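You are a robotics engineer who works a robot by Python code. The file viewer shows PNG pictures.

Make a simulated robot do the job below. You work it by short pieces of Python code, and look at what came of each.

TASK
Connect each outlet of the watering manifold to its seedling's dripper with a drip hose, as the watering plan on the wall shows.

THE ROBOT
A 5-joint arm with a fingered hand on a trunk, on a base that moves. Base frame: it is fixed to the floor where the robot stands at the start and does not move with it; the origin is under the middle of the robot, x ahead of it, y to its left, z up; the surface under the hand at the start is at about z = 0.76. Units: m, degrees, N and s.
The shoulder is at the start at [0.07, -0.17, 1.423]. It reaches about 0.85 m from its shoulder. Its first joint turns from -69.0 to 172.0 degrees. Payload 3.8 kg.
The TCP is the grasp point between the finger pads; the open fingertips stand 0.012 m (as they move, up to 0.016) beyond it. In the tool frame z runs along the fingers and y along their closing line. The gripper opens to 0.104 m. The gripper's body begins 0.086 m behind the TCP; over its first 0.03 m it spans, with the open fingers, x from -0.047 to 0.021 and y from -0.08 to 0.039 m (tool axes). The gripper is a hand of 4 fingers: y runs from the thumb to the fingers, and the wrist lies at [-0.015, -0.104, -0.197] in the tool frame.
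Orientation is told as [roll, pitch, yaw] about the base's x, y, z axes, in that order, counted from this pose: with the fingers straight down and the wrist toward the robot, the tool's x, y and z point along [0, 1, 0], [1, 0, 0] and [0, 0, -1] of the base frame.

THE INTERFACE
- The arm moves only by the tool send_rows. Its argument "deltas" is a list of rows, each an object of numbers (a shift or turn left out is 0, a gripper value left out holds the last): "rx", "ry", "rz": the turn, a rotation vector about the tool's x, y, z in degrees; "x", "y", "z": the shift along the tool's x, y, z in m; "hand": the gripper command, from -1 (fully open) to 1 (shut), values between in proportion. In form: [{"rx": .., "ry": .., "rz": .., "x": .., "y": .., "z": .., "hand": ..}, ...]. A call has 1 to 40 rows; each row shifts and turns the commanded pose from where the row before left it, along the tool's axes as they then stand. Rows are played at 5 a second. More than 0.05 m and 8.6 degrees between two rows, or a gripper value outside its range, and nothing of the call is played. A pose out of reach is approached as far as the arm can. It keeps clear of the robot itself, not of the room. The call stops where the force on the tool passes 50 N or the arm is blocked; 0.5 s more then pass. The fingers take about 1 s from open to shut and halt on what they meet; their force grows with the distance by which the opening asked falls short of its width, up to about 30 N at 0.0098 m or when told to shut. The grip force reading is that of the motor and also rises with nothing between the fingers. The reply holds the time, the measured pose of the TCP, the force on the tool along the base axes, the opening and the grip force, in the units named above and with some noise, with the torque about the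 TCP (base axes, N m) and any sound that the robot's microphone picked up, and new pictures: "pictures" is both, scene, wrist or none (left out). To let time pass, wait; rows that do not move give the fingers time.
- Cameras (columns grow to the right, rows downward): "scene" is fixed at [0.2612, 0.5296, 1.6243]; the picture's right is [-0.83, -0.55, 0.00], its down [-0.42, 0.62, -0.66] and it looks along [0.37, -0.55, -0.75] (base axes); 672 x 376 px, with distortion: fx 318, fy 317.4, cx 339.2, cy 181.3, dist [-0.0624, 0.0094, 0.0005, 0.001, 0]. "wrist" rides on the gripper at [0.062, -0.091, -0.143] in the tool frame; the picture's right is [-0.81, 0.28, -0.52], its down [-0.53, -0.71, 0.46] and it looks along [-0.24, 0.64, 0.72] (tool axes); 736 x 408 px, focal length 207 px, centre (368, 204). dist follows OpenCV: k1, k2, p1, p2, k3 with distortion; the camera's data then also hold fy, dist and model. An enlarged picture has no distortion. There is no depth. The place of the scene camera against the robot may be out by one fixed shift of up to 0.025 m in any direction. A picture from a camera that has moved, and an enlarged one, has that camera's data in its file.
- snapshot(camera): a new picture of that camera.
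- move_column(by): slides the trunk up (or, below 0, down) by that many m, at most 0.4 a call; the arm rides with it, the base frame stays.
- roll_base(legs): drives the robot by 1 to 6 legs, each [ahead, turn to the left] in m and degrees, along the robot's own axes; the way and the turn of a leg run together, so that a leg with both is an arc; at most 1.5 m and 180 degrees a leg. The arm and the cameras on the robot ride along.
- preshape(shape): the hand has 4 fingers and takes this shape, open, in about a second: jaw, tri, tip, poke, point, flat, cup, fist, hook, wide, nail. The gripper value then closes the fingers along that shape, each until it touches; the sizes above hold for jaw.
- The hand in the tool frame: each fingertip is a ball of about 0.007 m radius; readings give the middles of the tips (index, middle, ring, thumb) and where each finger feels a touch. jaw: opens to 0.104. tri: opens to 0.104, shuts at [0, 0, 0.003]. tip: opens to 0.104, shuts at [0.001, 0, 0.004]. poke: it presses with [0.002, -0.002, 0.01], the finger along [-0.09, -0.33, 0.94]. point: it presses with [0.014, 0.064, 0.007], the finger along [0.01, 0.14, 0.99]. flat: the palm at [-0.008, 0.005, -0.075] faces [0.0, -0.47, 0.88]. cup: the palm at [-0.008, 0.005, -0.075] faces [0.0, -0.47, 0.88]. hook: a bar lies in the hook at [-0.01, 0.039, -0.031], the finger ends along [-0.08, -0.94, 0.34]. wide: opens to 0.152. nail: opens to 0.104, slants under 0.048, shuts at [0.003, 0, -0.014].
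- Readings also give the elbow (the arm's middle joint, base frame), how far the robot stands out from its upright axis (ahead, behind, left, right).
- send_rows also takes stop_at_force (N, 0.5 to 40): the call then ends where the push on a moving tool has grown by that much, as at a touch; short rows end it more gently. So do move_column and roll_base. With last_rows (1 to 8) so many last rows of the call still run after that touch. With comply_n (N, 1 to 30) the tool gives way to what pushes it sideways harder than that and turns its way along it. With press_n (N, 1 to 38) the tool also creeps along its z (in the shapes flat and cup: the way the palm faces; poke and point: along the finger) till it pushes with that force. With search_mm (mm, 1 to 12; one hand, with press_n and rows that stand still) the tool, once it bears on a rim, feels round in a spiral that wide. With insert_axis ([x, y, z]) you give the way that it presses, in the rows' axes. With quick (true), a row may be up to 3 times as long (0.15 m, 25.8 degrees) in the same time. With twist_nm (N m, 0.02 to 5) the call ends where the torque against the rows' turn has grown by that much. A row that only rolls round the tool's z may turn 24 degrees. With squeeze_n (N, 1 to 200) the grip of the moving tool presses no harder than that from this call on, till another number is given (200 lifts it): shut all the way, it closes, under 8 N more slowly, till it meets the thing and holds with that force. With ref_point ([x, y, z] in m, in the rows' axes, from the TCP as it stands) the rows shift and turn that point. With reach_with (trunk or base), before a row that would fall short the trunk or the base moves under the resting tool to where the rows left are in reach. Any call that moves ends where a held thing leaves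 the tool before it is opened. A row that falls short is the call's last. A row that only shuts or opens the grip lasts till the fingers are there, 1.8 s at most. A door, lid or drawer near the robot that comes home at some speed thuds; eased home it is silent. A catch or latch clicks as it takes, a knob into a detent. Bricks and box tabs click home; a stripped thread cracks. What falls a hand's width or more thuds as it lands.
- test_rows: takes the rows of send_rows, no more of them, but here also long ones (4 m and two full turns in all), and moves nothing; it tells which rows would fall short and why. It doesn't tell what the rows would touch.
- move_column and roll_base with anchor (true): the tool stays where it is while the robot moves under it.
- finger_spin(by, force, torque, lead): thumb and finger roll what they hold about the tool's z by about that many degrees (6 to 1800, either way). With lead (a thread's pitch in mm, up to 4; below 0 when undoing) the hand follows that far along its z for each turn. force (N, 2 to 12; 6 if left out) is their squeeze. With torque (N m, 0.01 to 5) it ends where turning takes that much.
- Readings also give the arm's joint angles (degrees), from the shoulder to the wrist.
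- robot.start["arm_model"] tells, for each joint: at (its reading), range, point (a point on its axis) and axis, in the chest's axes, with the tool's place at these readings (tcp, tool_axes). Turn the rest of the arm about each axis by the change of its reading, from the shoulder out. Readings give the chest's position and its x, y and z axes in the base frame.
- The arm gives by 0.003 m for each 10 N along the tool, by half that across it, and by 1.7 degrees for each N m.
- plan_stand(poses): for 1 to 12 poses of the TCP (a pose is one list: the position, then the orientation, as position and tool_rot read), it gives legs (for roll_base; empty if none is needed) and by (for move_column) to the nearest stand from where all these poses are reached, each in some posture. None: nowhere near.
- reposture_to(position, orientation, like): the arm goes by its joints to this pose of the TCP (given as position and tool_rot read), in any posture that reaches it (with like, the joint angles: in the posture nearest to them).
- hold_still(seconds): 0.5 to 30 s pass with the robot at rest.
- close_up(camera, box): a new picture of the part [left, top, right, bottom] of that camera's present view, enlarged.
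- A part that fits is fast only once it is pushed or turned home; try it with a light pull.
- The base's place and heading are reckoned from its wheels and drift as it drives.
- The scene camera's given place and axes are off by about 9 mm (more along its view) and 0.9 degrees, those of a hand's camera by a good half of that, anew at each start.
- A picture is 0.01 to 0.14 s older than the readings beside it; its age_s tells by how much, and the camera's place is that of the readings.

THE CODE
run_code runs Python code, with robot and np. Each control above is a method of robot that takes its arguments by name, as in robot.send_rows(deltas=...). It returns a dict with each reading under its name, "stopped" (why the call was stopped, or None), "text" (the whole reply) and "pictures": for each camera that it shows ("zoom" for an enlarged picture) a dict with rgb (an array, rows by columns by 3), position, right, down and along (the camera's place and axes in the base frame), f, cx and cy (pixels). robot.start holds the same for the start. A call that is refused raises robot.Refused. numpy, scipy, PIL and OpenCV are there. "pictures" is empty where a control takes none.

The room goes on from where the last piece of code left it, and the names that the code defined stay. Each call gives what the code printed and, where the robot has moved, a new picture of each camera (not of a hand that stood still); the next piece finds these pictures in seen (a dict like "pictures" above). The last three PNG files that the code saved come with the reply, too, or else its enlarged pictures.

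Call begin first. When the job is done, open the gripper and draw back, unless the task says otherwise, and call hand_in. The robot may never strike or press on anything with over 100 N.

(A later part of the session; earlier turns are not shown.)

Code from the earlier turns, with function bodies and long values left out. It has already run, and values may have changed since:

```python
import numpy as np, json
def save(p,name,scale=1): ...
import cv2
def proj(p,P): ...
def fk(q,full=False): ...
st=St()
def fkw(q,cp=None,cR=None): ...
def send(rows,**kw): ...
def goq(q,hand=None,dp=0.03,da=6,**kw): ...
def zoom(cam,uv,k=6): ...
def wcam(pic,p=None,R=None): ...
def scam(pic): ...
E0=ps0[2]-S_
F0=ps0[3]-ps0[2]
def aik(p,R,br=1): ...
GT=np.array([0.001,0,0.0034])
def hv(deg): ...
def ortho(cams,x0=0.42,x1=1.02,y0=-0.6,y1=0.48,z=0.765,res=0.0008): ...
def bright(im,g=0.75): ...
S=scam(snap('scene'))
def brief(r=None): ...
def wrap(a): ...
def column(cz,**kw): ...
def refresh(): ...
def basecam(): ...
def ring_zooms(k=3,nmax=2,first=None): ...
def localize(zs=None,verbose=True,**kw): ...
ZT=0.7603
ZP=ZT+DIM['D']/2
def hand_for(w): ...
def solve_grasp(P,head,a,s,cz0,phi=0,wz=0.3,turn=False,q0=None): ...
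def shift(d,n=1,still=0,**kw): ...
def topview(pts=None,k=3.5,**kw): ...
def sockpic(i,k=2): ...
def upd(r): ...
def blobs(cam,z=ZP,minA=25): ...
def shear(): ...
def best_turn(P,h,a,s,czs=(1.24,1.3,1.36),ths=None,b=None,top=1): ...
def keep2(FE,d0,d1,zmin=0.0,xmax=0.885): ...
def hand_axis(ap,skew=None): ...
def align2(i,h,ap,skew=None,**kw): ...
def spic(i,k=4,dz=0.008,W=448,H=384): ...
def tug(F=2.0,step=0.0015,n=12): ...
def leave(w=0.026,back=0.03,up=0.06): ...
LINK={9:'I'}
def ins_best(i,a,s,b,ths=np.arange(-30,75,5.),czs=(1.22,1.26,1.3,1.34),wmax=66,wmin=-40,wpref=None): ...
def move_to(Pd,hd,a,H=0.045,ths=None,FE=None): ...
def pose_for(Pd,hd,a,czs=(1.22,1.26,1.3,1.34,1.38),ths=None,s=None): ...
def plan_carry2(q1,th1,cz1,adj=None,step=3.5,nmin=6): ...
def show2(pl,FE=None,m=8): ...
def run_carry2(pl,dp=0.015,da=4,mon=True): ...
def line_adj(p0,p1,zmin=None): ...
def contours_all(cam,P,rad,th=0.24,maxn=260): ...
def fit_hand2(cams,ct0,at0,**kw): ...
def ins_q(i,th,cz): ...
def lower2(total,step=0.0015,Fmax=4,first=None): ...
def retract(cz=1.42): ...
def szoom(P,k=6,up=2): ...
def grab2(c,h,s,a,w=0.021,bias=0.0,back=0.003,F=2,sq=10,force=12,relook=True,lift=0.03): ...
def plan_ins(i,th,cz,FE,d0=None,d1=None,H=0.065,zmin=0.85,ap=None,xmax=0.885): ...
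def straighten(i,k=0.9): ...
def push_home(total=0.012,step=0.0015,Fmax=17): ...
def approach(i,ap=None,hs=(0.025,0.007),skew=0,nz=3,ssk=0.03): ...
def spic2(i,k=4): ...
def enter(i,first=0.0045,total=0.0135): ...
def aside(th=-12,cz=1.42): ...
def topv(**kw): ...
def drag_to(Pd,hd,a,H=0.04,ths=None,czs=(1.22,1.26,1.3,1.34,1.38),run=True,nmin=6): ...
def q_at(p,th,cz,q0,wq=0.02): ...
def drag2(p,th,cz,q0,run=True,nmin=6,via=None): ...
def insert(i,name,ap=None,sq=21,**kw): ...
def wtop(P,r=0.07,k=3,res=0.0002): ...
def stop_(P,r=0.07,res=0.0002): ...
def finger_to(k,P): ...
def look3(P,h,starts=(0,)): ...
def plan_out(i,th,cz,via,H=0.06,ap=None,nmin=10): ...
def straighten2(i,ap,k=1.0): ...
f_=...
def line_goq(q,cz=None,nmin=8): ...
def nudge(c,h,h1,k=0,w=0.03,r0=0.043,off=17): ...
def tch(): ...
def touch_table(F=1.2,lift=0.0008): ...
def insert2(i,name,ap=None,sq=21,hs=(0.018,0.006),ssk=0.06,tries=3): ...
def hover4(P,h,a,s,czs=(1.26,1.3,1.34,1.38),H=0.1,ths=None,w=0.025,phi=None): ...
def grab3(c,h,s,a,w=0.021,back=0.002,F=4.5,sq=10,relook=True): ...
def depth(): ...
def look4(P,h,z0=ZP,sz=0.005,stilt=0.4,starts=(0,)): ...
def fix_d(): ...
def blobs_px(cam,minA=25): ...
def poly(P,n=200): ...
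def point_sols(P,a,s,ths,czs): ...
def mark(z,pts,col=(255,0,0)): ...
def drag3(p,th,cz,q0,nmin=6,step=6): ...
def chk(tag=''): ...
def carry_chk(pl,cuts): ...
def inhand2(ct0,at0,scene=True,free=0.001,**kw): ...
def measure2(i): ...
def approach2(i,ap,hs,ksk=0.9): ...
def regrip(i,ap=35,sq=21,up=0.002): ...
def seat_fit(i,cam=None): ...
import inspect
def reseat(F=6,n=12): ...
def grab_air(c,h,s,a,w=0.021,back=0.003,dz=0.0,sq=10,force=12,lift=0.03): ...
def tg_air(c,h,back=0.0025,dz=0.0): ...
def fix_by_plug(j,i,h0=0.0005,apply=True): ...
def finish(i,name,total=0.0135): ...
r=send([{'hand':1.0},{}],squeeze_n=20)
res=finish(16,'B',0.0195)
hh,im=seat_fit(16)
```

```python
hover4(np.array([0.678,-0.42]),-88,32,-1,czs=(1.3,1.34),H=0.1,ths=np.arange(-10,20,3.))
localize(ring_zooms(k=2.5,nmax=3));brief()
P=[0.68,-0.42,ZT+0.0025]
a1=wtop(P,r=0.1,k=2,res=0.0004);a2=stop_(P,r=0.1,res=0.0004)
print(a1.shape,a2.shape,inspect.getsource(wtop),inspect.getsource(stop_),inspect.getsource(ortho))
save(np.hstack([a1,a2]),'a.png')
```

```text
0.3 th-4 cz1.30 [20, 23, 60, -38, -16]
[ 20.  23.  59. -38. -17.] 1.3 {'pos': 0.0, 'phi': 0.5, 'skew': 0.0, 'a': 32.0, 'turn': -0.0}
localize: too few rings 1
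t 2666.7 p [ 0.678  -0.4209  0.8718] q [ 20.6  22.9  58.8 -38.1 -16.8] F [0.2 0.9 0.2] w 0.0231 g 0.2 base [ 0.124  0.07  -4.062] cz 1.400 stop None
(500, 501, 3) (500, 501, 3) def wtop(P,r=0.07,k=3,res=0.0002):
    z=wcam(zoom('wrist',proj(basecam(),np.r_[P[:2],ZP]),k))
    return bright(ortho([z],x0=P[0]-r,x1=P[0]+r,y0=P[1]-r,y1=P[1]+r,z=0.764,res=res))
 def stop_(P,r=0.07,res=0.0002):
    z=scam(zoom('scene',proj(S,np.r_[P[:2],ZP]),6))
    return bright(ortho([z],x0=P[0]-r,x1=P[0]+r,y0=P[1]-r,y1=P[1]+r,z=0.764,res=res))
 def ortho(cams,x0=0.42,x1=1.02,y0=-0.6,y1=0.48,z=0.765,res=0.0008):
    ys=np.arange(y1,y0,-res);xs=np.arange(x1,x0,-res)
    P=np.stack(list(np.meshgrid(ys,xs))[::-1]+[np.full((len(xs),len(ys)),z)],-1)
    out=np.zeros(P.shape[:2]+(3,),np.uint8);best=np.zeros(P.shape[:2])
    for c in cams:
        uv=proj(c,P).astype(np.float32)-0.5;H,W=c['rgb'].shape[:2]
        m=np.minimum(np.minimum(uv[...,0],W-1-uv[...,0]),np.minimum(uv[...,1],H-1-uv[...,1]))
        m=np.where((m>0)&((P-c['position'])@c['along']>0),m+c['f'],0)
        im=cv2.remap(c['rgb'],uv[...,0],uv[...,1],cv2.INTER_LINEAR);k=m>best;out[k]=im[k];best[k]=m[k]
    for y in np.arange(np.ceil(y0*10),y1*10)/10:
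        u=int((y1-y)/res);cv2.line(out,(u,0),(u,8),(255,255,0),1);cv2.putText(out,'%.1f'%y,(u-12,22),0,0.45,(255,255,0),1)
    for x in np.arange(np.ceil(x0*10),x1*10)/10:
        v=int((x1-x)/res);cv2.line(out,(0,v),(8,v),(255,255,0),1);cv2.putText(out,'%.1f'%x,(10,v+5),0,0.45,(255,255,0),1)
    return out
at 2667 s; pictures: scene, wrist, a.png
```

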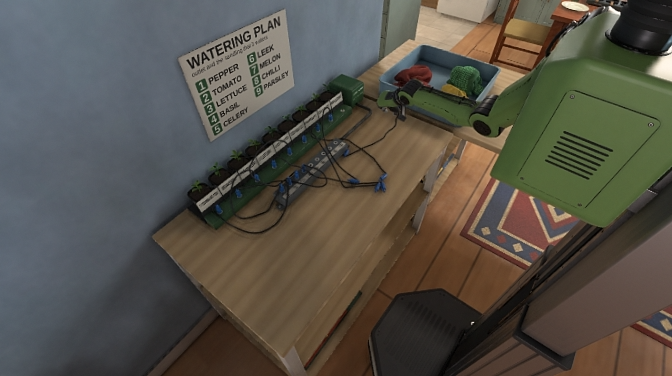

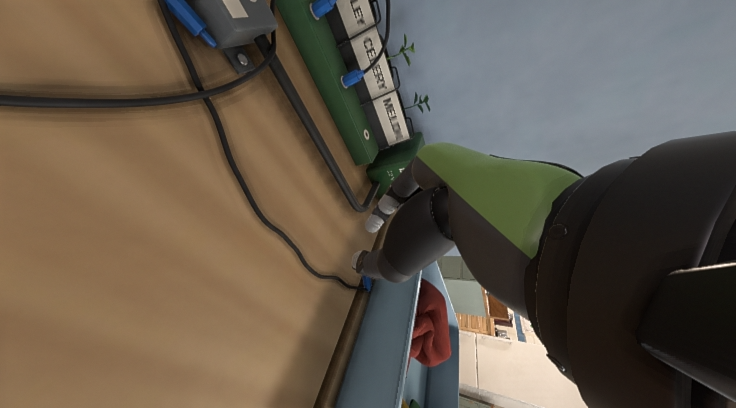

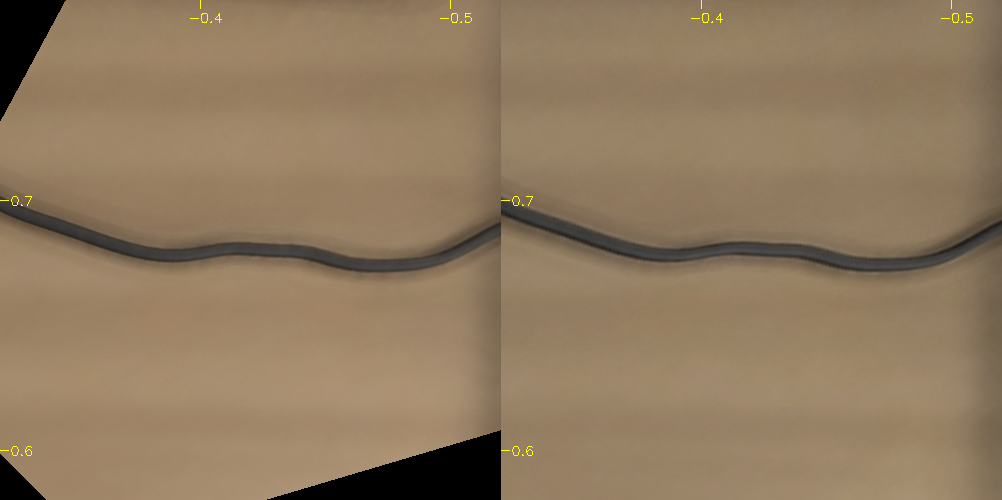

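```python
def pinch_hose(P,w=0.018,F=3.5,sq=7):
    send([{'hand':hand_for(w)},{},{}])
    m=st.p+st.R@st.tips[[0,3]].mean(0);shift(np.r_[P[0]-m[0],P[1]-m[1],0]);refresh()
    g=st.p+st.R@GT;column(st.cp[2]-(g[2]-ZT-0.022));refresh()
    m=st.p+st.R@st.tips[[0,3]].mean(0)
    if np.hypot(P[0]-m[0],P[1]-m[1])>0.0012: shift(np.r_[P[0]-m[0],P[1]-m[1],0])
    r=column(st.cp[2]-0.02,stop_at_force=1.5)
    for k in range(8):
        upd(robot.move_column(by=-0.0009));refresh();g=st.p+st.R@GT
        if st.F[2]>F: break
    print('down h %.1f'%((g[2]-ZT)*1e3),st.F.round(1),tch())
    r=send([{'hand':1.0},{},{},{}],squeeze_n=sq);refresh();print('closed',r['gripper_force'],shear(),st.F.round(1),tch())
pinch_hose([0.680,-0.42])
column(st.cp[2]+0.02);refresh();print(shear(),st.r['gripper_force'],tch())
z=wcam(zoom('wrist',proj(basecam(),st.p),4));save(bright(z['rgb']),'a.png')
```

```text
down h 8.1 [-0.2  0.1  4. ] [True, False, False, True]
closed 7.0 [1.0, 9.5, 2.7] [ 1.4 -0.1  4.2] [True, False, False, False]
[2.6, 8.5, 0.8] 7.1 [False, False, False, False]
at 2679 s; pictures: scene, wrist, a.png
```

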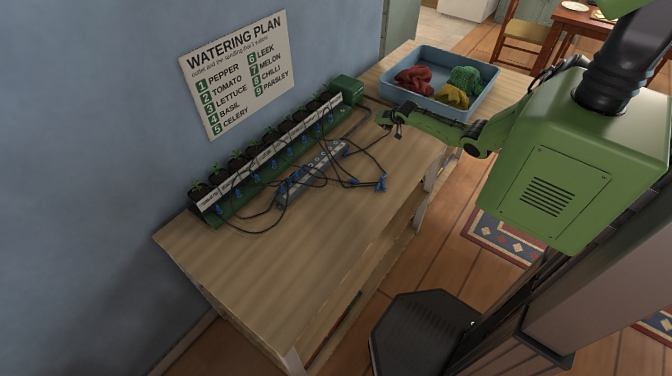

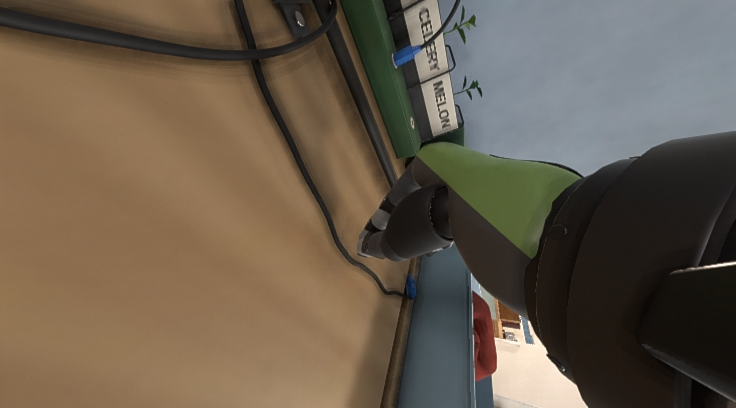

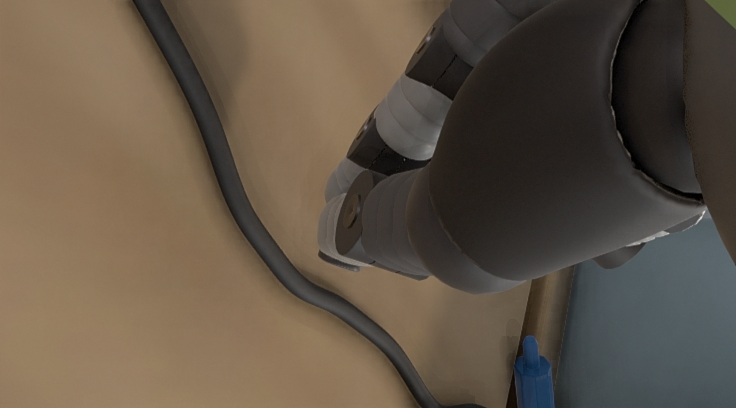

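```python
send([{'hand':hand_for(0.024)},{},{}]);column(st.cp[2]+0.11);refresh()
c,h=look4(np.array([0.73,-0.60]),50,z0=ZT-0.003,sz=0.02,stilt=0.8);save(st.pz,'a.png')
z=wcam(zoom('wrist',proj(basecam(),c),3));save(bright(z['rgb']),'b.png')
```

```text
plug [ 0.7303 -0.6032  0.7662] height 5.9 head 65.2 pitch 6.4 inl 0.90
at 2684 s; pictures: scene, wrist, a.png, b.png
```

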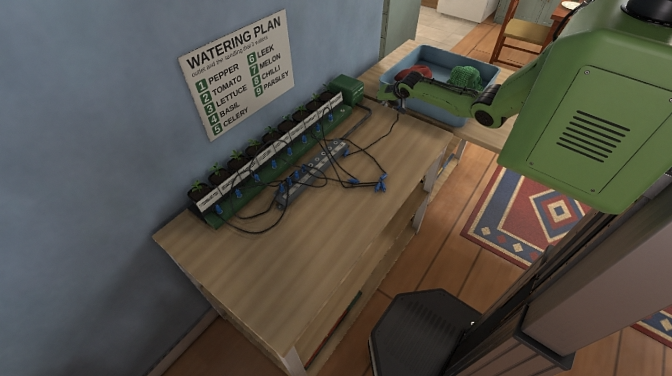

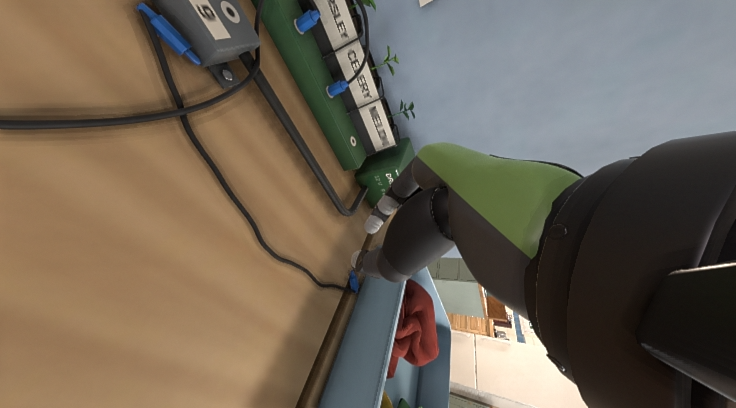

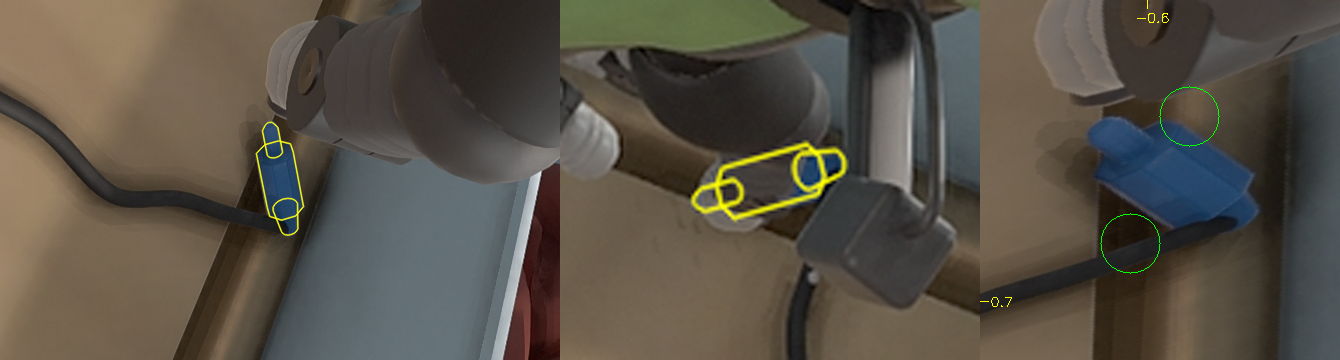

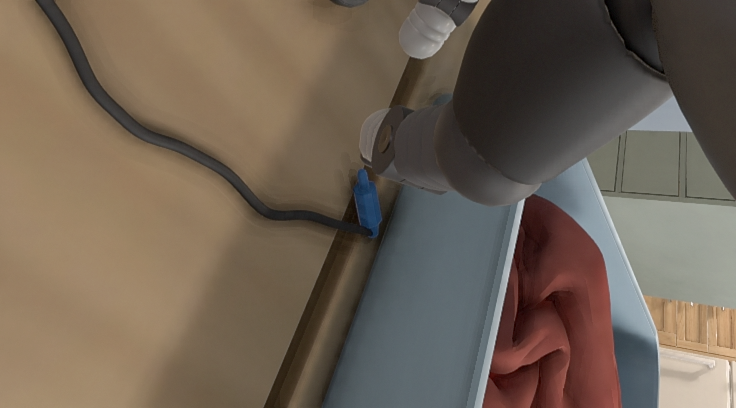

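```python
def sweep(P0,P1,hd0,hd1,a=30,phi=3,step=0.015,w=0.03,k=0,lift=0.1):
    """fingertip k slides on the table from P0 to P1"""
    send([{'hand':hand_for(w)},{},{}]);P0=np.array(P0,float);P1=np.array(P1,float)
    g=st.p+st.R@GT;czt=st.cp[2]-(g[2]-ZT-0.009)
    def sol(P,hd,z,cz,q0):
        off=st.R@(st.tips[k]-GT)
        for it in range(2):
            q,_,e=solve_grasp(np.r_[P[0]-off[0],P[1]-off[1],z-off[2]],hd,a,-1,cz,phi=phi,q0=q0,wz=100)
            off=fkw(q,np.r_[st.cp[:2],cz],st.cR)[1]@(st.tips[k]-GT)
        return q,e
    n=int(np.ceil(np.linalg.norm(P1-P0)/step));qs=[];q=st.q
    for j in range(n+1):
        t=j/n;q,e=sol(P0+(P1-P0)*t,hd0+(hd1-hd0)*t,ZT+0.008,czt,q);qs.append(q)
        if j in (0,n//2,n): print(q.round(),{kk:round(float(v),1) for kk,v in e.items()})
    return qs
def run_sweep(qs,lift=0.1):
    goq(qs[0]);refresh();touch_table(F=1.2,lift=0);log=[]
    for q in qs[1:]:
        r=goq(q,dp=0.006);refresh();log.append(round(float(st.F[2]),1))
        if r['stopped']: print(r['stopped']);break
        for it in range(4):
            if st.F[2]>3.5: upd(robot.move_column(by=0.0009));refresh()
            elif st.F[2]<0.7: upd(robot.move_column(by=-0.0009));refresh()
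            else: break
    print(log);column(min(1.485,st.cp[2]+lift));refresh()
qs=sweep([0.696,-0.495],[0.545,-0.39],-85,-85,a=30)
```

```text
[ 28.  26.  42. -29. -22.] {'pos': 0.0, 'phi': 3.0, 'skew': 4.2, 'a': 37.0, 'turn': -0.0}
[  7.  29.  73. -41. -13.] {'pos': 0.0, 'phi': 2.9, 'skew': 2.9, 'a': 36.0, 'turn': -0.0}
[-11.  31.  95. -47.  -3.] {'pos': 0.0, 'phi': 2.9, 'skew': 1.0, 'a': 32.6, 'turn': 0.0}
at 2685 s; pictures: scene, wrist
```

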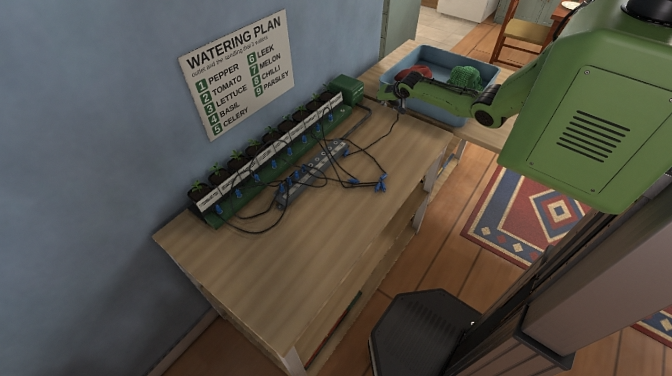

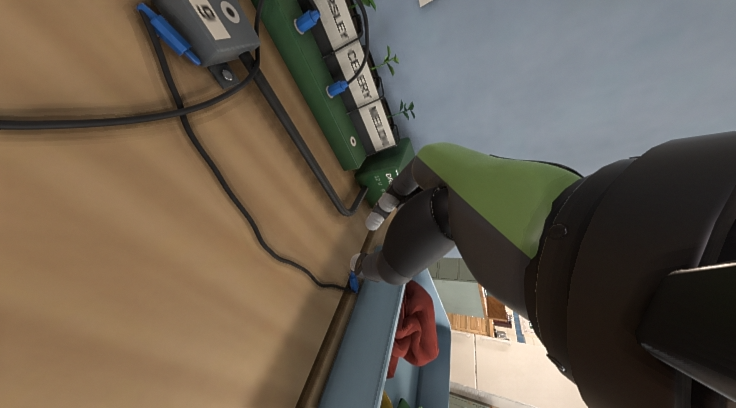

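```python
run_sweep(qs,lift=0.16)
save(topview(y0=-0.68,y1=0.0,x0=0.45,x1=0.85),'b.png')
```

```text
touch h 8.4 [-0.1  0.1  0.1] [False, False, False, False]
[1.0, 0.6, 0.4, 0.3, 3.3, 3.0, 1.9, 0.0, 3.3, 7.2, 7.1, 0.2, 0.1]
at 2735 s; pictures: scene, wrist, b.png
```

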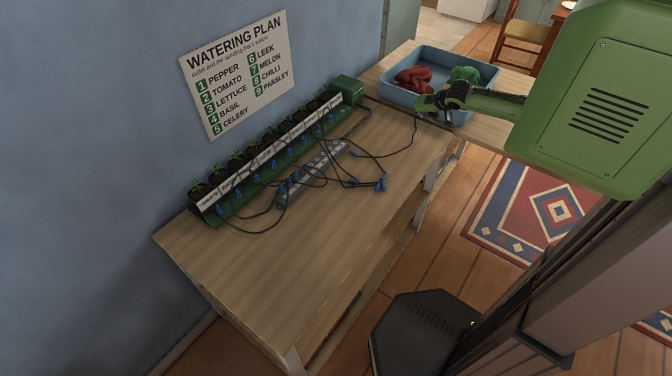

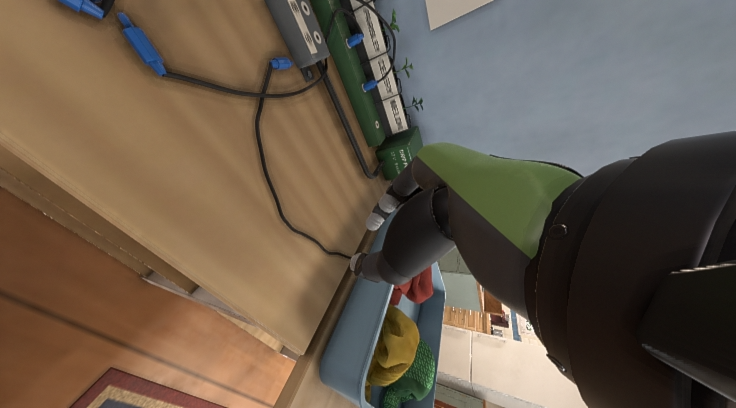

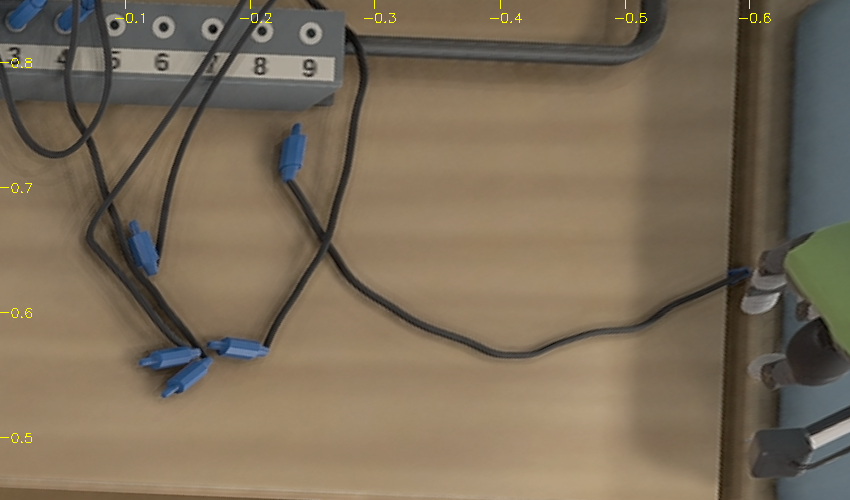

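```python
shift([0.05,0.06,0.0]);refresh()
P=np.array([0.635,-0.6,0.76])
z=wcam(zoom('wrist',proj(basecam(),P),4));z2=scam(zoom('scene',proj(S,P),6))
save(np.vstack([bright(z['rgb']),cv2.resize(bright(z2['rgb']),(736,412))]),'a.png')
```

```text
at 2736 s; pictures: scene, wrist, a.png
```

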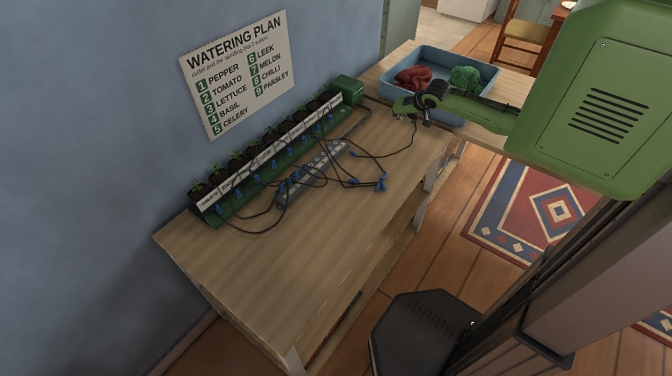

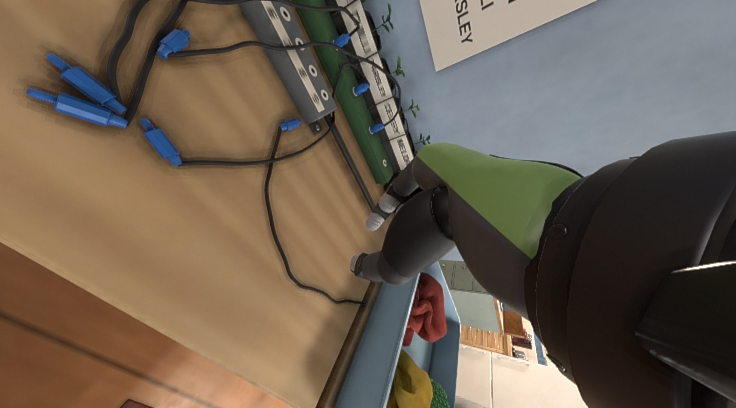

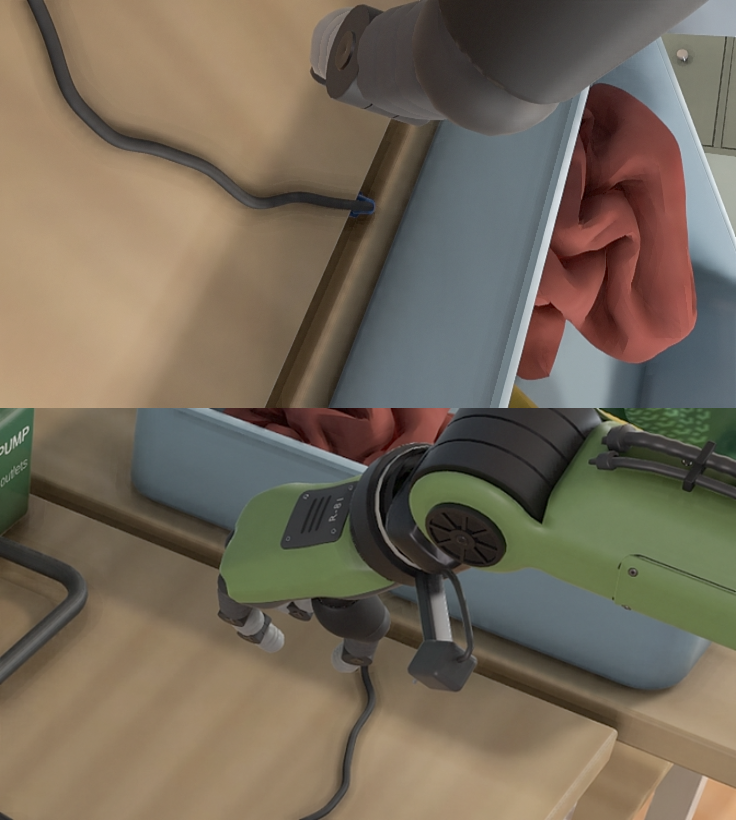

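```python
P=np.array([0.572,-0.19])
for hd in (-97,-80,-65):
    for a_ in (5,15,25):
        o=best_turn(P,hd,a_,-1,czs=(1.3,1.34,1.38,1.42),ths=np.arange(-45,45,4.))
        print(hd,a_,f_(o) if o else None,o[0][3] if o else '')
save(stop_([0.60,-0.17],r=0.1,res=0.00025),'a.png')
```

```text
Traceback (most recent call last):
  File "code265", line 4, in <module>
    o=best_turn(P,hd,a_,-1,czs=(1.3,1.34,1.38,1.42),ths=np.arange(-45,45,4.))
  File "code83", line 6, in best_turn
    for q,hh in tilt_sols(P,a,s,cz,np.r_[b[:2],th],heads=np.arange(h-16,h+17,2.)):
                ~~~~~~~~~^^^^^^^^^^^^^^^^^^^^^^^^^^^^^^^^^^^^^^^^^^^^^^^^^^^^^^^^
  File "code40", line 5, in tilt_sols
    q,g,ok=aik((p-np.r_[b[:2],cz])@Z,Z.T@R)
           ~~~^^^^^^^^^^^^^^^^^^^^^^^^^^^^^
  File "code14", line 12, in aik
    q4=np.arccos(np.clip(c,-1,1))+a1-a2
       ~~~~~~~~~~~~~~~~~~~~~~~~~~^~~
ValueError: operands could not be broadcast together with shapes (17,) (500,501,3)
at 2736 s; pictures: none, as the robot has not moved
```

```python
import linecache
a1=np.arctan2(E0[0],-E0[2]);a2=np.arctan2(F0[0],-F0[2])
for q in ([15,15,75,-15,15],[40,-10,40,-50,-70]): print(aik(*fk(np.array(q,float))))
import dis,types
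def gl(code):
    s={i.argval for i in dis.get_instructions(code) if i.opname=='LOAD_GLOBAL'}
    for k in code.co_consts:
        if isinstance(k,types.CodeType): s|=gl(k)
    return s
use={}
for n,fn in list(globals().items()):
    if isinstance(fn,types.FunctionType) and fn.__globals__ is globals():
        for g_ in gl(fn.__code__):
            if g_ in globals() and not callable(globals()[g_]) and not isinstance(globals()[g_],types.ModuleType): use.setdefault(g_,[]).append(n)
print({k:(v if len(v)<3 else len(v)) for k,v in use.items()})
P=np.array([0.572,-0.19])
for hd in (-97,-80,-65):
    for a_ in (5,15,25):
        o=best_turn(P,hd,a_,-1,czs=(1.3,1.34,1.38,1.42),ths=np.arange(-45,45,4.))
        print(hd,a_,f_(o) if o else None,o[0][3] if o else '')
save(stop_([0.60,-0.17],r=0.1,res=0.00025),'a.png')
```

```text
(array([ 15.0028,  15.0103,  74.9989, -14.9969,  14.9927]), np.float64(-0.0038931388274252893), np.True_)
(array([ 40.002 ,  -9.9916,  39.9931, -49.9942, -70.0174]), np.float64(0.008179419381065771), np.True_)
{'Q0': ['fk'], 'AX': ['fk'], 'PT': ['fk'], 'ACT': ['fk', '_upd0'], 'T0R': ['fk'], 'T0p': ['fk'], 'RB': ['rpy2R', 'R2rpy'], 'SND': 3, 'st': 110, 'HI': 3, 'LO': 3, 'robot': 23, 'CR0': ['fakecam', 'ba'], 'CP0': ['fakecam', 'ba'], 'SZ': ['zoom'], 'DRP': ['collect'], 'CAL': ['collect', 'ba'], 'MAN': ['collect'], 'OBS': ['ba'], 'SOBS': ['ba'], 'sc': ['ba'], 'CP': 3, 'CR': 3, 'SCR': ['scam'], 'SCP': ['scam'], 'A8': ['parts', 'model_edges'], 'A16': ['parts'], 'keys': ['f'], 'cams': ['f'], 'cons': ['f'], 'HT': ['aik'], 'l2': ['aik'], 'S_': ['aik'], 'a2': ['aik'], 'l1': ['aik'], 'ax0': ['aik'], 'a1': ['aik'], 'ET': ['aik'], 'WT': ['aik'], 'DN': 10, 'NY': 3, 'NX': 3, 'GT': 16, 'CT': ['solve_grasp'], 'HANDPOLY': ['behind_hand'], 'SOCK': 24, 'PARTS': 15, 'ZP':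 8, 'S': 14, 'TIPL': ['tip_t', 'point_sols'], 'KEYP': 7, 'ZT': 14, 'QP': ['park'], 'DIM2': ['refine', 'edge_overlay'], 'LINK': ['finish'], 'GC': ['point_sols', 'regrip'], 'PINIDX': ['seat_fit', 'fix_by_plug']}
-97 5 0.1 th-5 cz1.42 [1, 6, 72, -36, 1] -96
-97 15 15.7 th11 cz1.30 [-17, 26, 108, -57, 17] -86
-97 25 None 
-80 5 0.9 th31 cz1.42 [-31, 35, 80, -20, 47] -81
-80 15 0.2 th7 cz1.42 [-8, 15, 78, -32, 0] -81
-80 25 9.3 th-17 cz1.42 [4, -6, 65, -26, -46] -71
-65 5 1.2 th39 cz1.42 [-39, 40, 74, -4, 47] -66
-65 15 1.3 th31 cz1.42 [-31, 35, 79, -15, 26] -63
-65 25 0.3 th11 cz1.42 [-13, 18, 79, -24, -12] -65
at 2736 s; pictures: a.png
```

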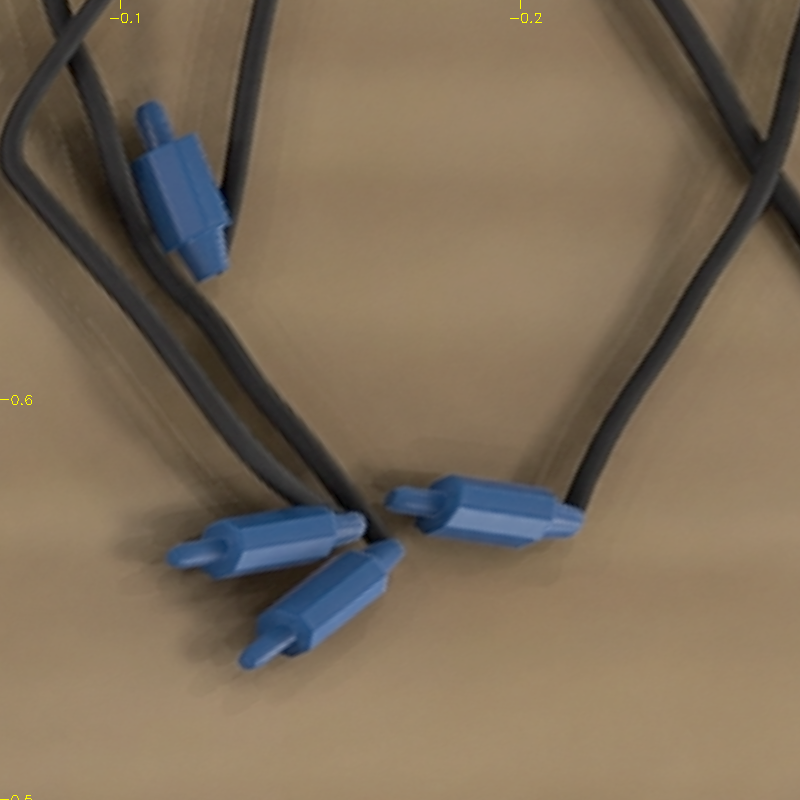

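```python
hover4(np.array([0.56,-0.205]),-96,5,-1,czs=(1.38,1.42),H=0.07,ths=np.arange(-15,10,2.))
localize(ring_zooms(k=2.5,nmax=3));brief()
c,h=look3(np.array([0.572,-0.191]),84);save(st.pz,'a.png')
```

```text
0.4 th9 cz1.42 [-11, 19, 79, -34, 24]
[-11.  19.  80. -35.  25.] 1.42 {'pos': 0.0, 'phi': 0.5, 'skew': -0.1, 'a': 4.9, 'turn': -0.0}
loc rings [4, 6, 7, 8] d(mm) [-1.3 -0.   0.2] deg [ 0.01 -0.01  0.12] res 0.65 Twb [-0.0003  0.0047 -2.1767]
t 2749.1 p [ 0.5594 -0.2071  0.8375] q [-11.6  19.6  80.  -35.5  24.8] F [-0.1  0.1  0.2] w 0.0221 g 0.2 base [0.123 0.069 9.249] cz 1.483 stop None
plug [ 0.5716 -0.1892  0.7663] head 82.5 pitch 1.0 inl 0.90
at 2749 s; pictures: scene, wrist, a.png
```

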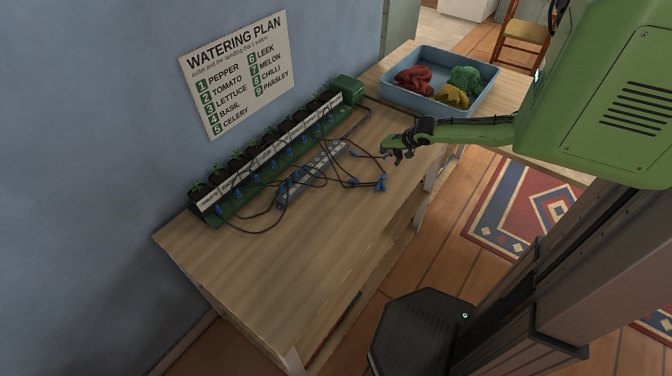

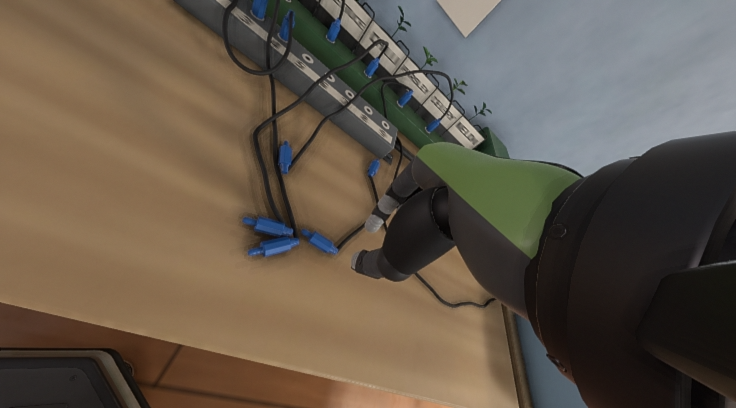

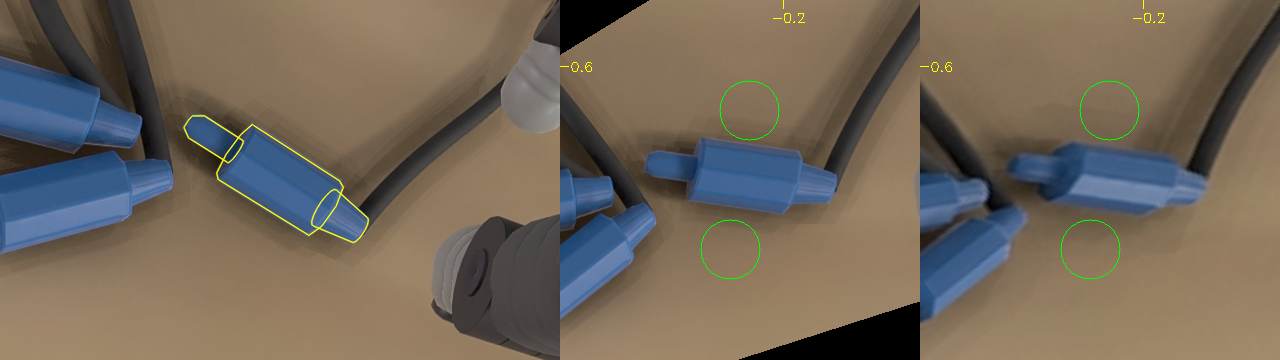

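```python
def nudge2(c,h,dh,k=0,w=0.03,r=0.033,gap=0.003,lift=0.1):
    """turn the plug by dh (any size) about its joint, pushing on the body at radius r"""
    J=np.r_[c[:2],0]-0.022*hv(h);sg=np.sign(dh)
    send([{'hand':hand_for(w)},{},{}])
    b0=h-sg*np.degrees(np.arcsin((0.0135+gap)/r));b1=h+dh-sg*np.degrees(np.arcsin(0.0135/r))
    finger_to(k,J+r*hv(b0));touch_table()
    n=max(2,int(abs(b1-b0)/15));prev=J+r*hv(b0)
    for j in range(1,n+1):
        p=J+r*hv(b0+(b1-b0)*j/n);shift(p-prev,n=3);prev=p
        if abs(st.F[2])>4: upd(robot.move_column(by=0.0009))
    shift(-sg*0.003*hv(b1+90),n=2)
    print(st.F.round(1));column(min(1.485,st.cp[2]+lift));refresh()
    return J+0.022*hv(h+dh)
Pn=nudge2(c,h,180,k=0,w=0.036)
c,h=look3(Pn,wrap(h+180));save(st.pz,'a.png')
```

```text
touch h 9.8 [0.1 0.1 0.5] [True, False, False, False]
[-0.2 -0.2  0.5]
Traceback (most recent call last):
  File "code142", line 4, in look3
    try: return _look2(P,h,starts=starts)
                ~~~~~~^^^^^^^^^^^^^^^^^^^
  File "code58", line 26, in look2
    c,h,R,inl=fit_table([z,z2_],P,h,sz=0.001 if free else 0.0002,stilt=0.1 if free else 0.02,starts=starts)
              ~~~~~~~~~^^^^^^^^^^^^^^^^^^^^^^^^^^^^^^^^^^^^^^^^^^^^^^^^^^^^^^^^^^^^^^^^^^^^^^^^^^^^^^^^^^^^
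  File "code58", line 14, in fit_table
    s=least_squares(f,[P[0],P[1],np.radians(head+d),0,0,0,0,0],x_scale=[1e-3,1e-3,.05,1e-3,.05,.05,1e-3,1e-3],max_nfev=40)
  File "code58", line 11, in f
    return np.r_[np.concatenate(e),(x[:2]-P[:2])/sp,x[3]/sz,x[4]/stilt,x[5]/0.1,x[6:8]/shift]
                 ~~~~~~~~~~~~~~^^^
ValueError: need at least one array to concatenate
at 2769 s; pictures: scene, wrist, 4245_zoom.png, 4246_zoom.png
```

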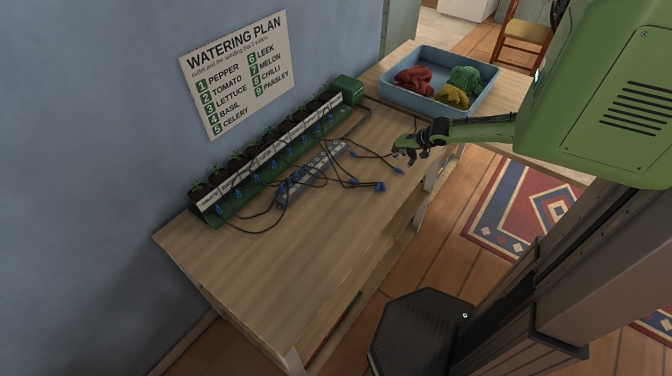

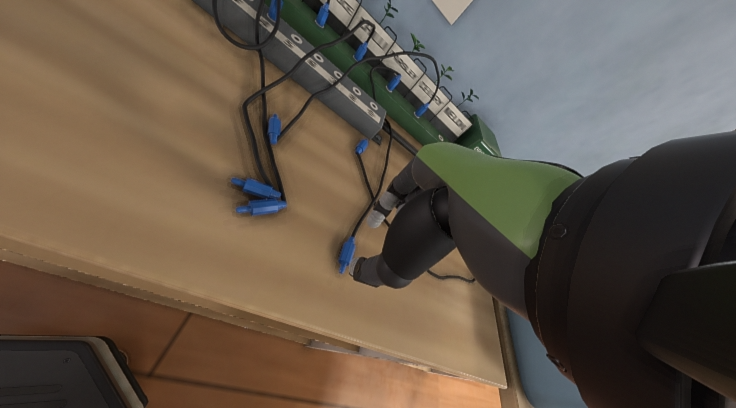

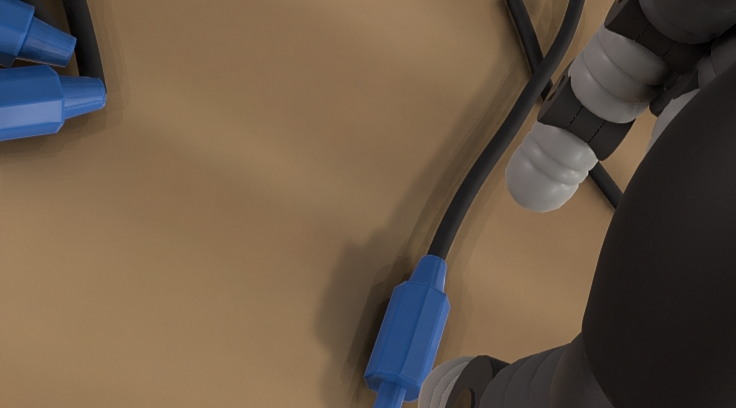

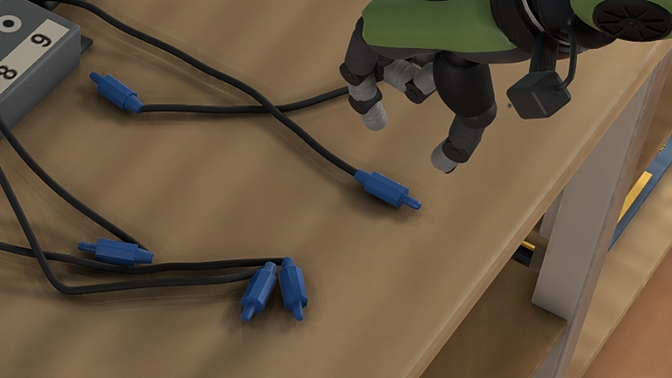

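```python
save(stop_([0.56,-0.23],r=0.08,res=0.00025),'b.png')
z=scam(zoom('scene',proj(S,np.array([0.56,-0.23,0.76])),6));print(blobs(z))
```

```text
[([0.725, -0.231], 929), ([0.539, -0.251], 1111), ([0.65, -0.113], 1189), ([0.548, -0.147], 1069), ([0.564, -0.134], 1125)]
at 2769 s; pictures: b.png
```

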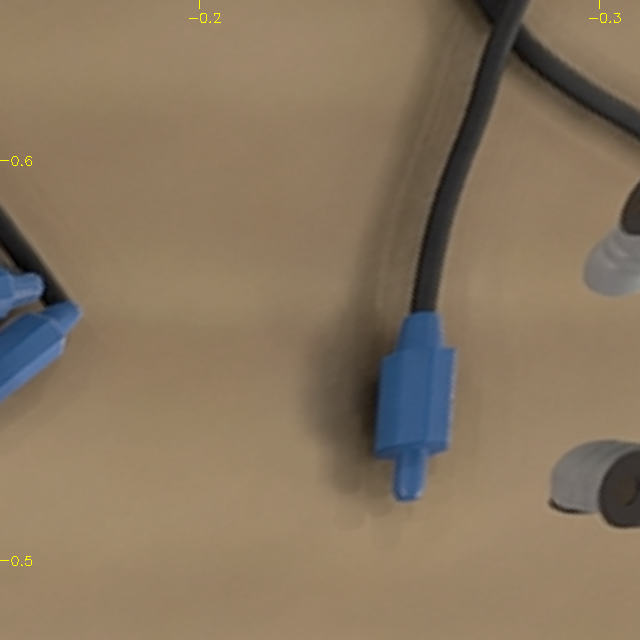

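```python
P=np.array([0.539,-0.253])
for a_ in (-20,-10,0,10,20,30):
    o=best_turn(P,175,a_,-1,czs=(1.26,1.3,1.34,1.38,1.42),ths=np.arange(-45,65,4.))
    print(a_,f_(o) if o else None,o[0][3] if o else '')
for Pd,hd in (((0.70,-0.47),-85),((0.70,-0.47),-100),((0.70,-0.47),-120)):
  for a_ in (10,20,30):
    o=best_turn(np.array(Pd),hd,a_,-1,czs=(1.26,1.3,1.34,1.38,1.42),ths=np.arange(-45,65,4.))
    print(Pd,hd,a_,f_(o) if o else None,o[0][3] if o else '')
```

```text
-20 2.7 th39 cz1.34 [-43, 41, 101, -80, 164] 174
-10 2.3 th39 cz1.42 [-31, 33, 80, -71, 146] 178
0 3.5 th31 cz1.42 [-19, 31, 76, -79, 126] 179
10 25.0 th31 cz1.42 [-16, 31, 73, -80, 111] 189
20 None 
30 None 
(0.7, -0.47) -85 10 5.9 th47 cz1.26 [-48, 61, 26, 27, 91] -88
(0.7, -0.47) -85 20 None 
(0.7, -0.47) -85 30 2.7 th39 cz1.30 [-38, 60, 47, -8, 65] -86
(0.7, -0.47) -100 10 20.0 th47 cz1.26 [-48, 61, 26, 27, 91] -88
(0.7, -0.47) -100 20 3.1 th-13 cz1.26 [44, 17, 33, -39, -13] -104
(0.7, -0.47) -100 30 0.7 th-1 cz1.26 [27, 29, 52, -43, -7] -99
(0.7, -0.47) -120 10 1.4 th-9 cz1.26 [43, 21, 34, -44, 9] -122
(0.7, -0.47) -120 20 1.2 th3 cz1.26 [29, 33, 49, -51, 15] -118
(0.7, -0.47) -120 30 2.7 th23 cz1.30 [11, 47, 41, -48, 38] -123
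at 2769 s; pictures: none, as the robot has not moved
```

```python
c=np.array([0.539,-0.253,ZP]);h=175
Pn=nudge2(c,h,80,k=0,w=0.03,r=0.041,gap=0.003)
shift([0.0,0.03,0]);refresh()
z=scam(zoom('scene',proj(S,np.array([0.56,-0.3,0.76])),6));print(blobs(z))
save(stop_([0.58,-0.3],r=0.1,res=0.0003),'b.png')
```

```text
touch h 8.4 [-0.   0.  -0.2] [False, False, False, False]
[0.4 0.4 2.4]
[([0.724, -0.23], 918), ([0.539, -0.3], 1072), ([0.649, -0.113], 1189), ([0.548, -0.147], 1066), ([0.564, -0.134], 1118)]
at 2784 s; pictures: scene, wrist, b.png
```

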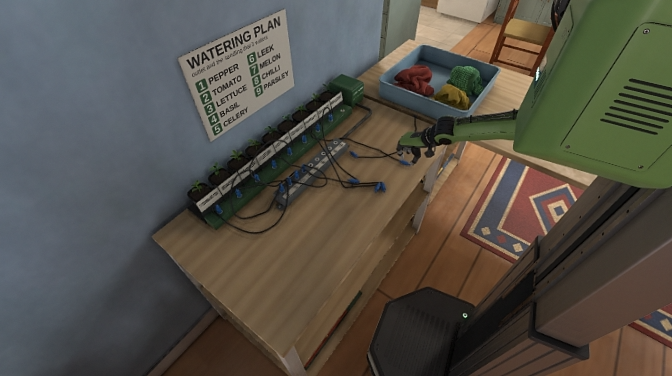

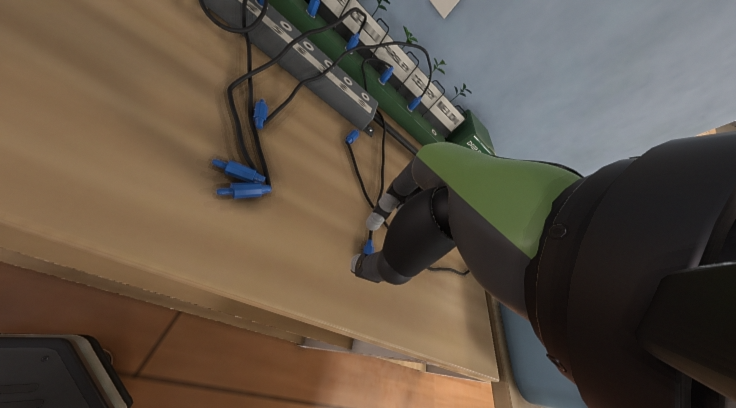

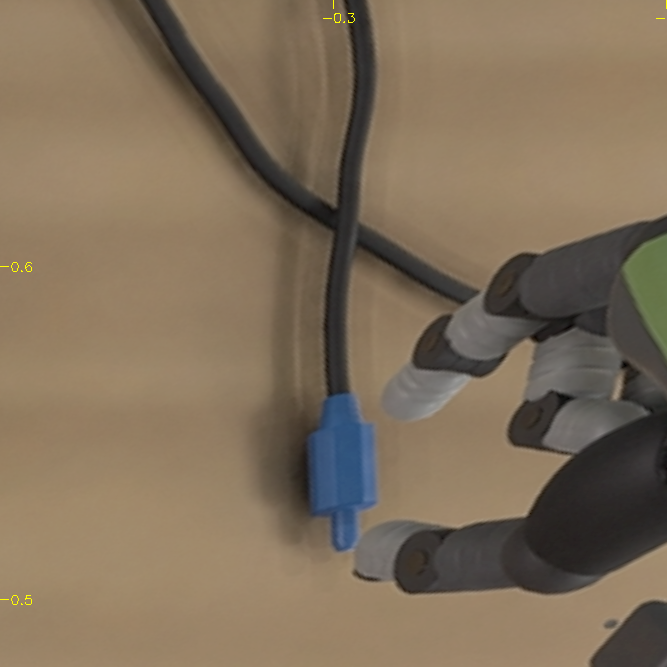

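```python
P=np.array([0.539,-0.303])
for a_ in (-12,-6,0,6):
    o=best_turn(P,-177,a_,-1,czs=(1.3,1.34,1.38,1.42),ths=np.arange(-5,50,3.))
    print(a_,f_(o) if o else None,o[0][3] if o else '')
```

```text
-12 1.2 th40 cz1.42 [-37, 37, 75, -59, 149] -177
-6 1.2 th31 cz1.42 [-25, 35, 75, -66, 131] -177
0 2.4 th22 cz1.38 [-16, 34, 82, -81, 117] -179
6 1.4 th25 cz1.42 [-12, 32, 68, -76, 112] -178
at 2784 s; pictures: none, as the robot has not moved
```

```python
hover4(P,-177,3,-1,czs=(1.42,),H=0.06,ths=np.arange(20,32,2.))
localize(ring_zooms(k=2.5,nmax=3));brief()
c,h=look3(P,-177);save(st.pz,'a.png')
```

```text
1.4 th26 cz1.42 [-15, 33, 71, -74, 115]
[-14.  32.  69. -73. 117.] 1.426 {'pos': 0.0, 'phi': 0.2, 'skew': -0.5, 'a': 2.1, 'turn': -0.0}
localize: too few rings 0
t 2796.4 p [ 0.5367 -0.3028  0.8312] q [-15.   32.4  70.  -73.6 117. ] F [-0.2  0.1 -0. ] w 0.0216 g 0.0 base [ 0.123  0.068 26.182] cz 1.482 stop None
plug [ 0.5381 -0.3001  0.7664] head -178.1 pitch 0.3 inl 0.53
at 2796 s; pictures: scene, wrist, a.png
```

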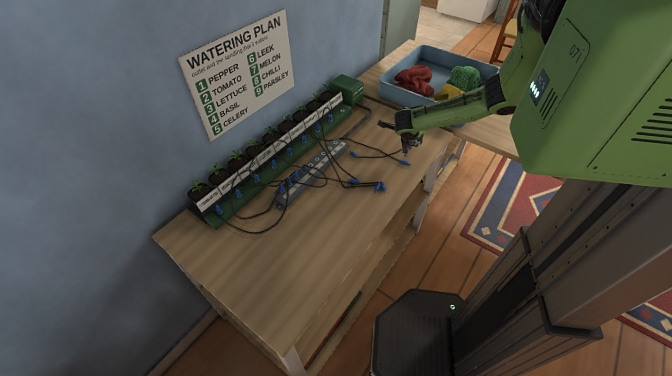

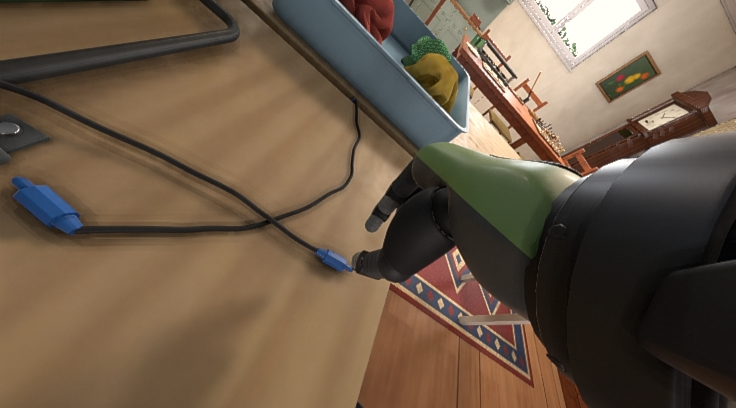

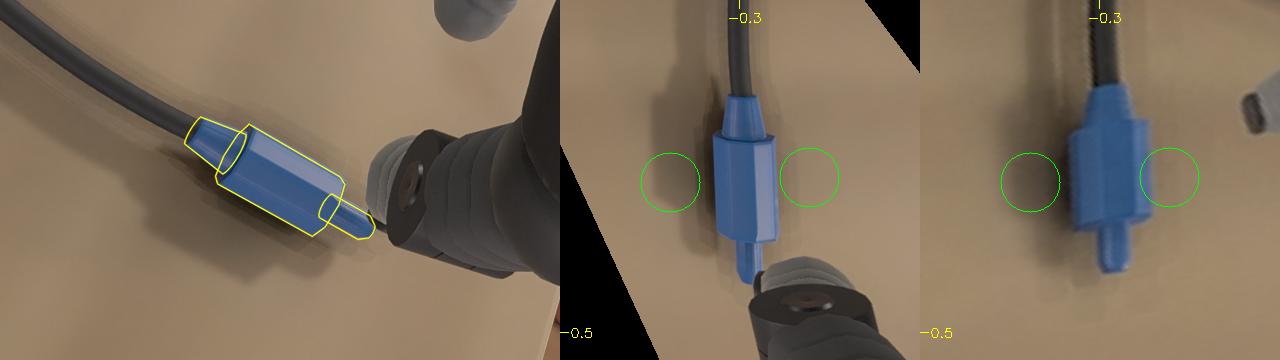

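```python
im=grab2(c,h,-1,3,w=0.021,back=0.0,F=3.0,sq=10,force=9,lift=0.025);print(depth());save(im,'a.png')
pl=drag_to(np.array([0.705,-0.485]),-102,28,H=0.045,ths=np.arange(-6,12,2.),czs=(1.26,1.28,1.3),nmin=10,run=False)
```

```text
relook [-0.1 -0.6  0.4] -0.1 inl 0.59
down [1.2 1.3 7.6] [-0.5  0.6  3.9] [True, False, False, True]
closed 10.2 [0.9, 23.2, 0.7] [ 0.2 -0.2  2.3]
force 9.1 shear [0.4, 23.1, 0.4]
inhand ct [0.2 0.1 3.6] a -10.8 skew -6.6 sh [0. 0. 0.] inl 0.51 out 0.00 [485] dist 23.1 g 9.3
(np.float64(0.23286640958524188), np.float64(1.0620781493471425))
[(0.93, np.float64(-2.0), 1.26, -102, array([ 32.,  28.,  45., -41.,  -7.]))]
path [[0.54, -0.3, 0.81], [0.56, -0.32, 0.81], [0.59, -0.35, 0.81], [0.61, -0.37, 0.81], [0.64, -0.41, 0.81], [0.66, -0.43, 0.82], [0.69, -0.47, 0.82], [0.71, -0.48, 0.82]] low 0.797 maxx 0.755
at 2809 s; pictures: scene, wrist, a.png
```

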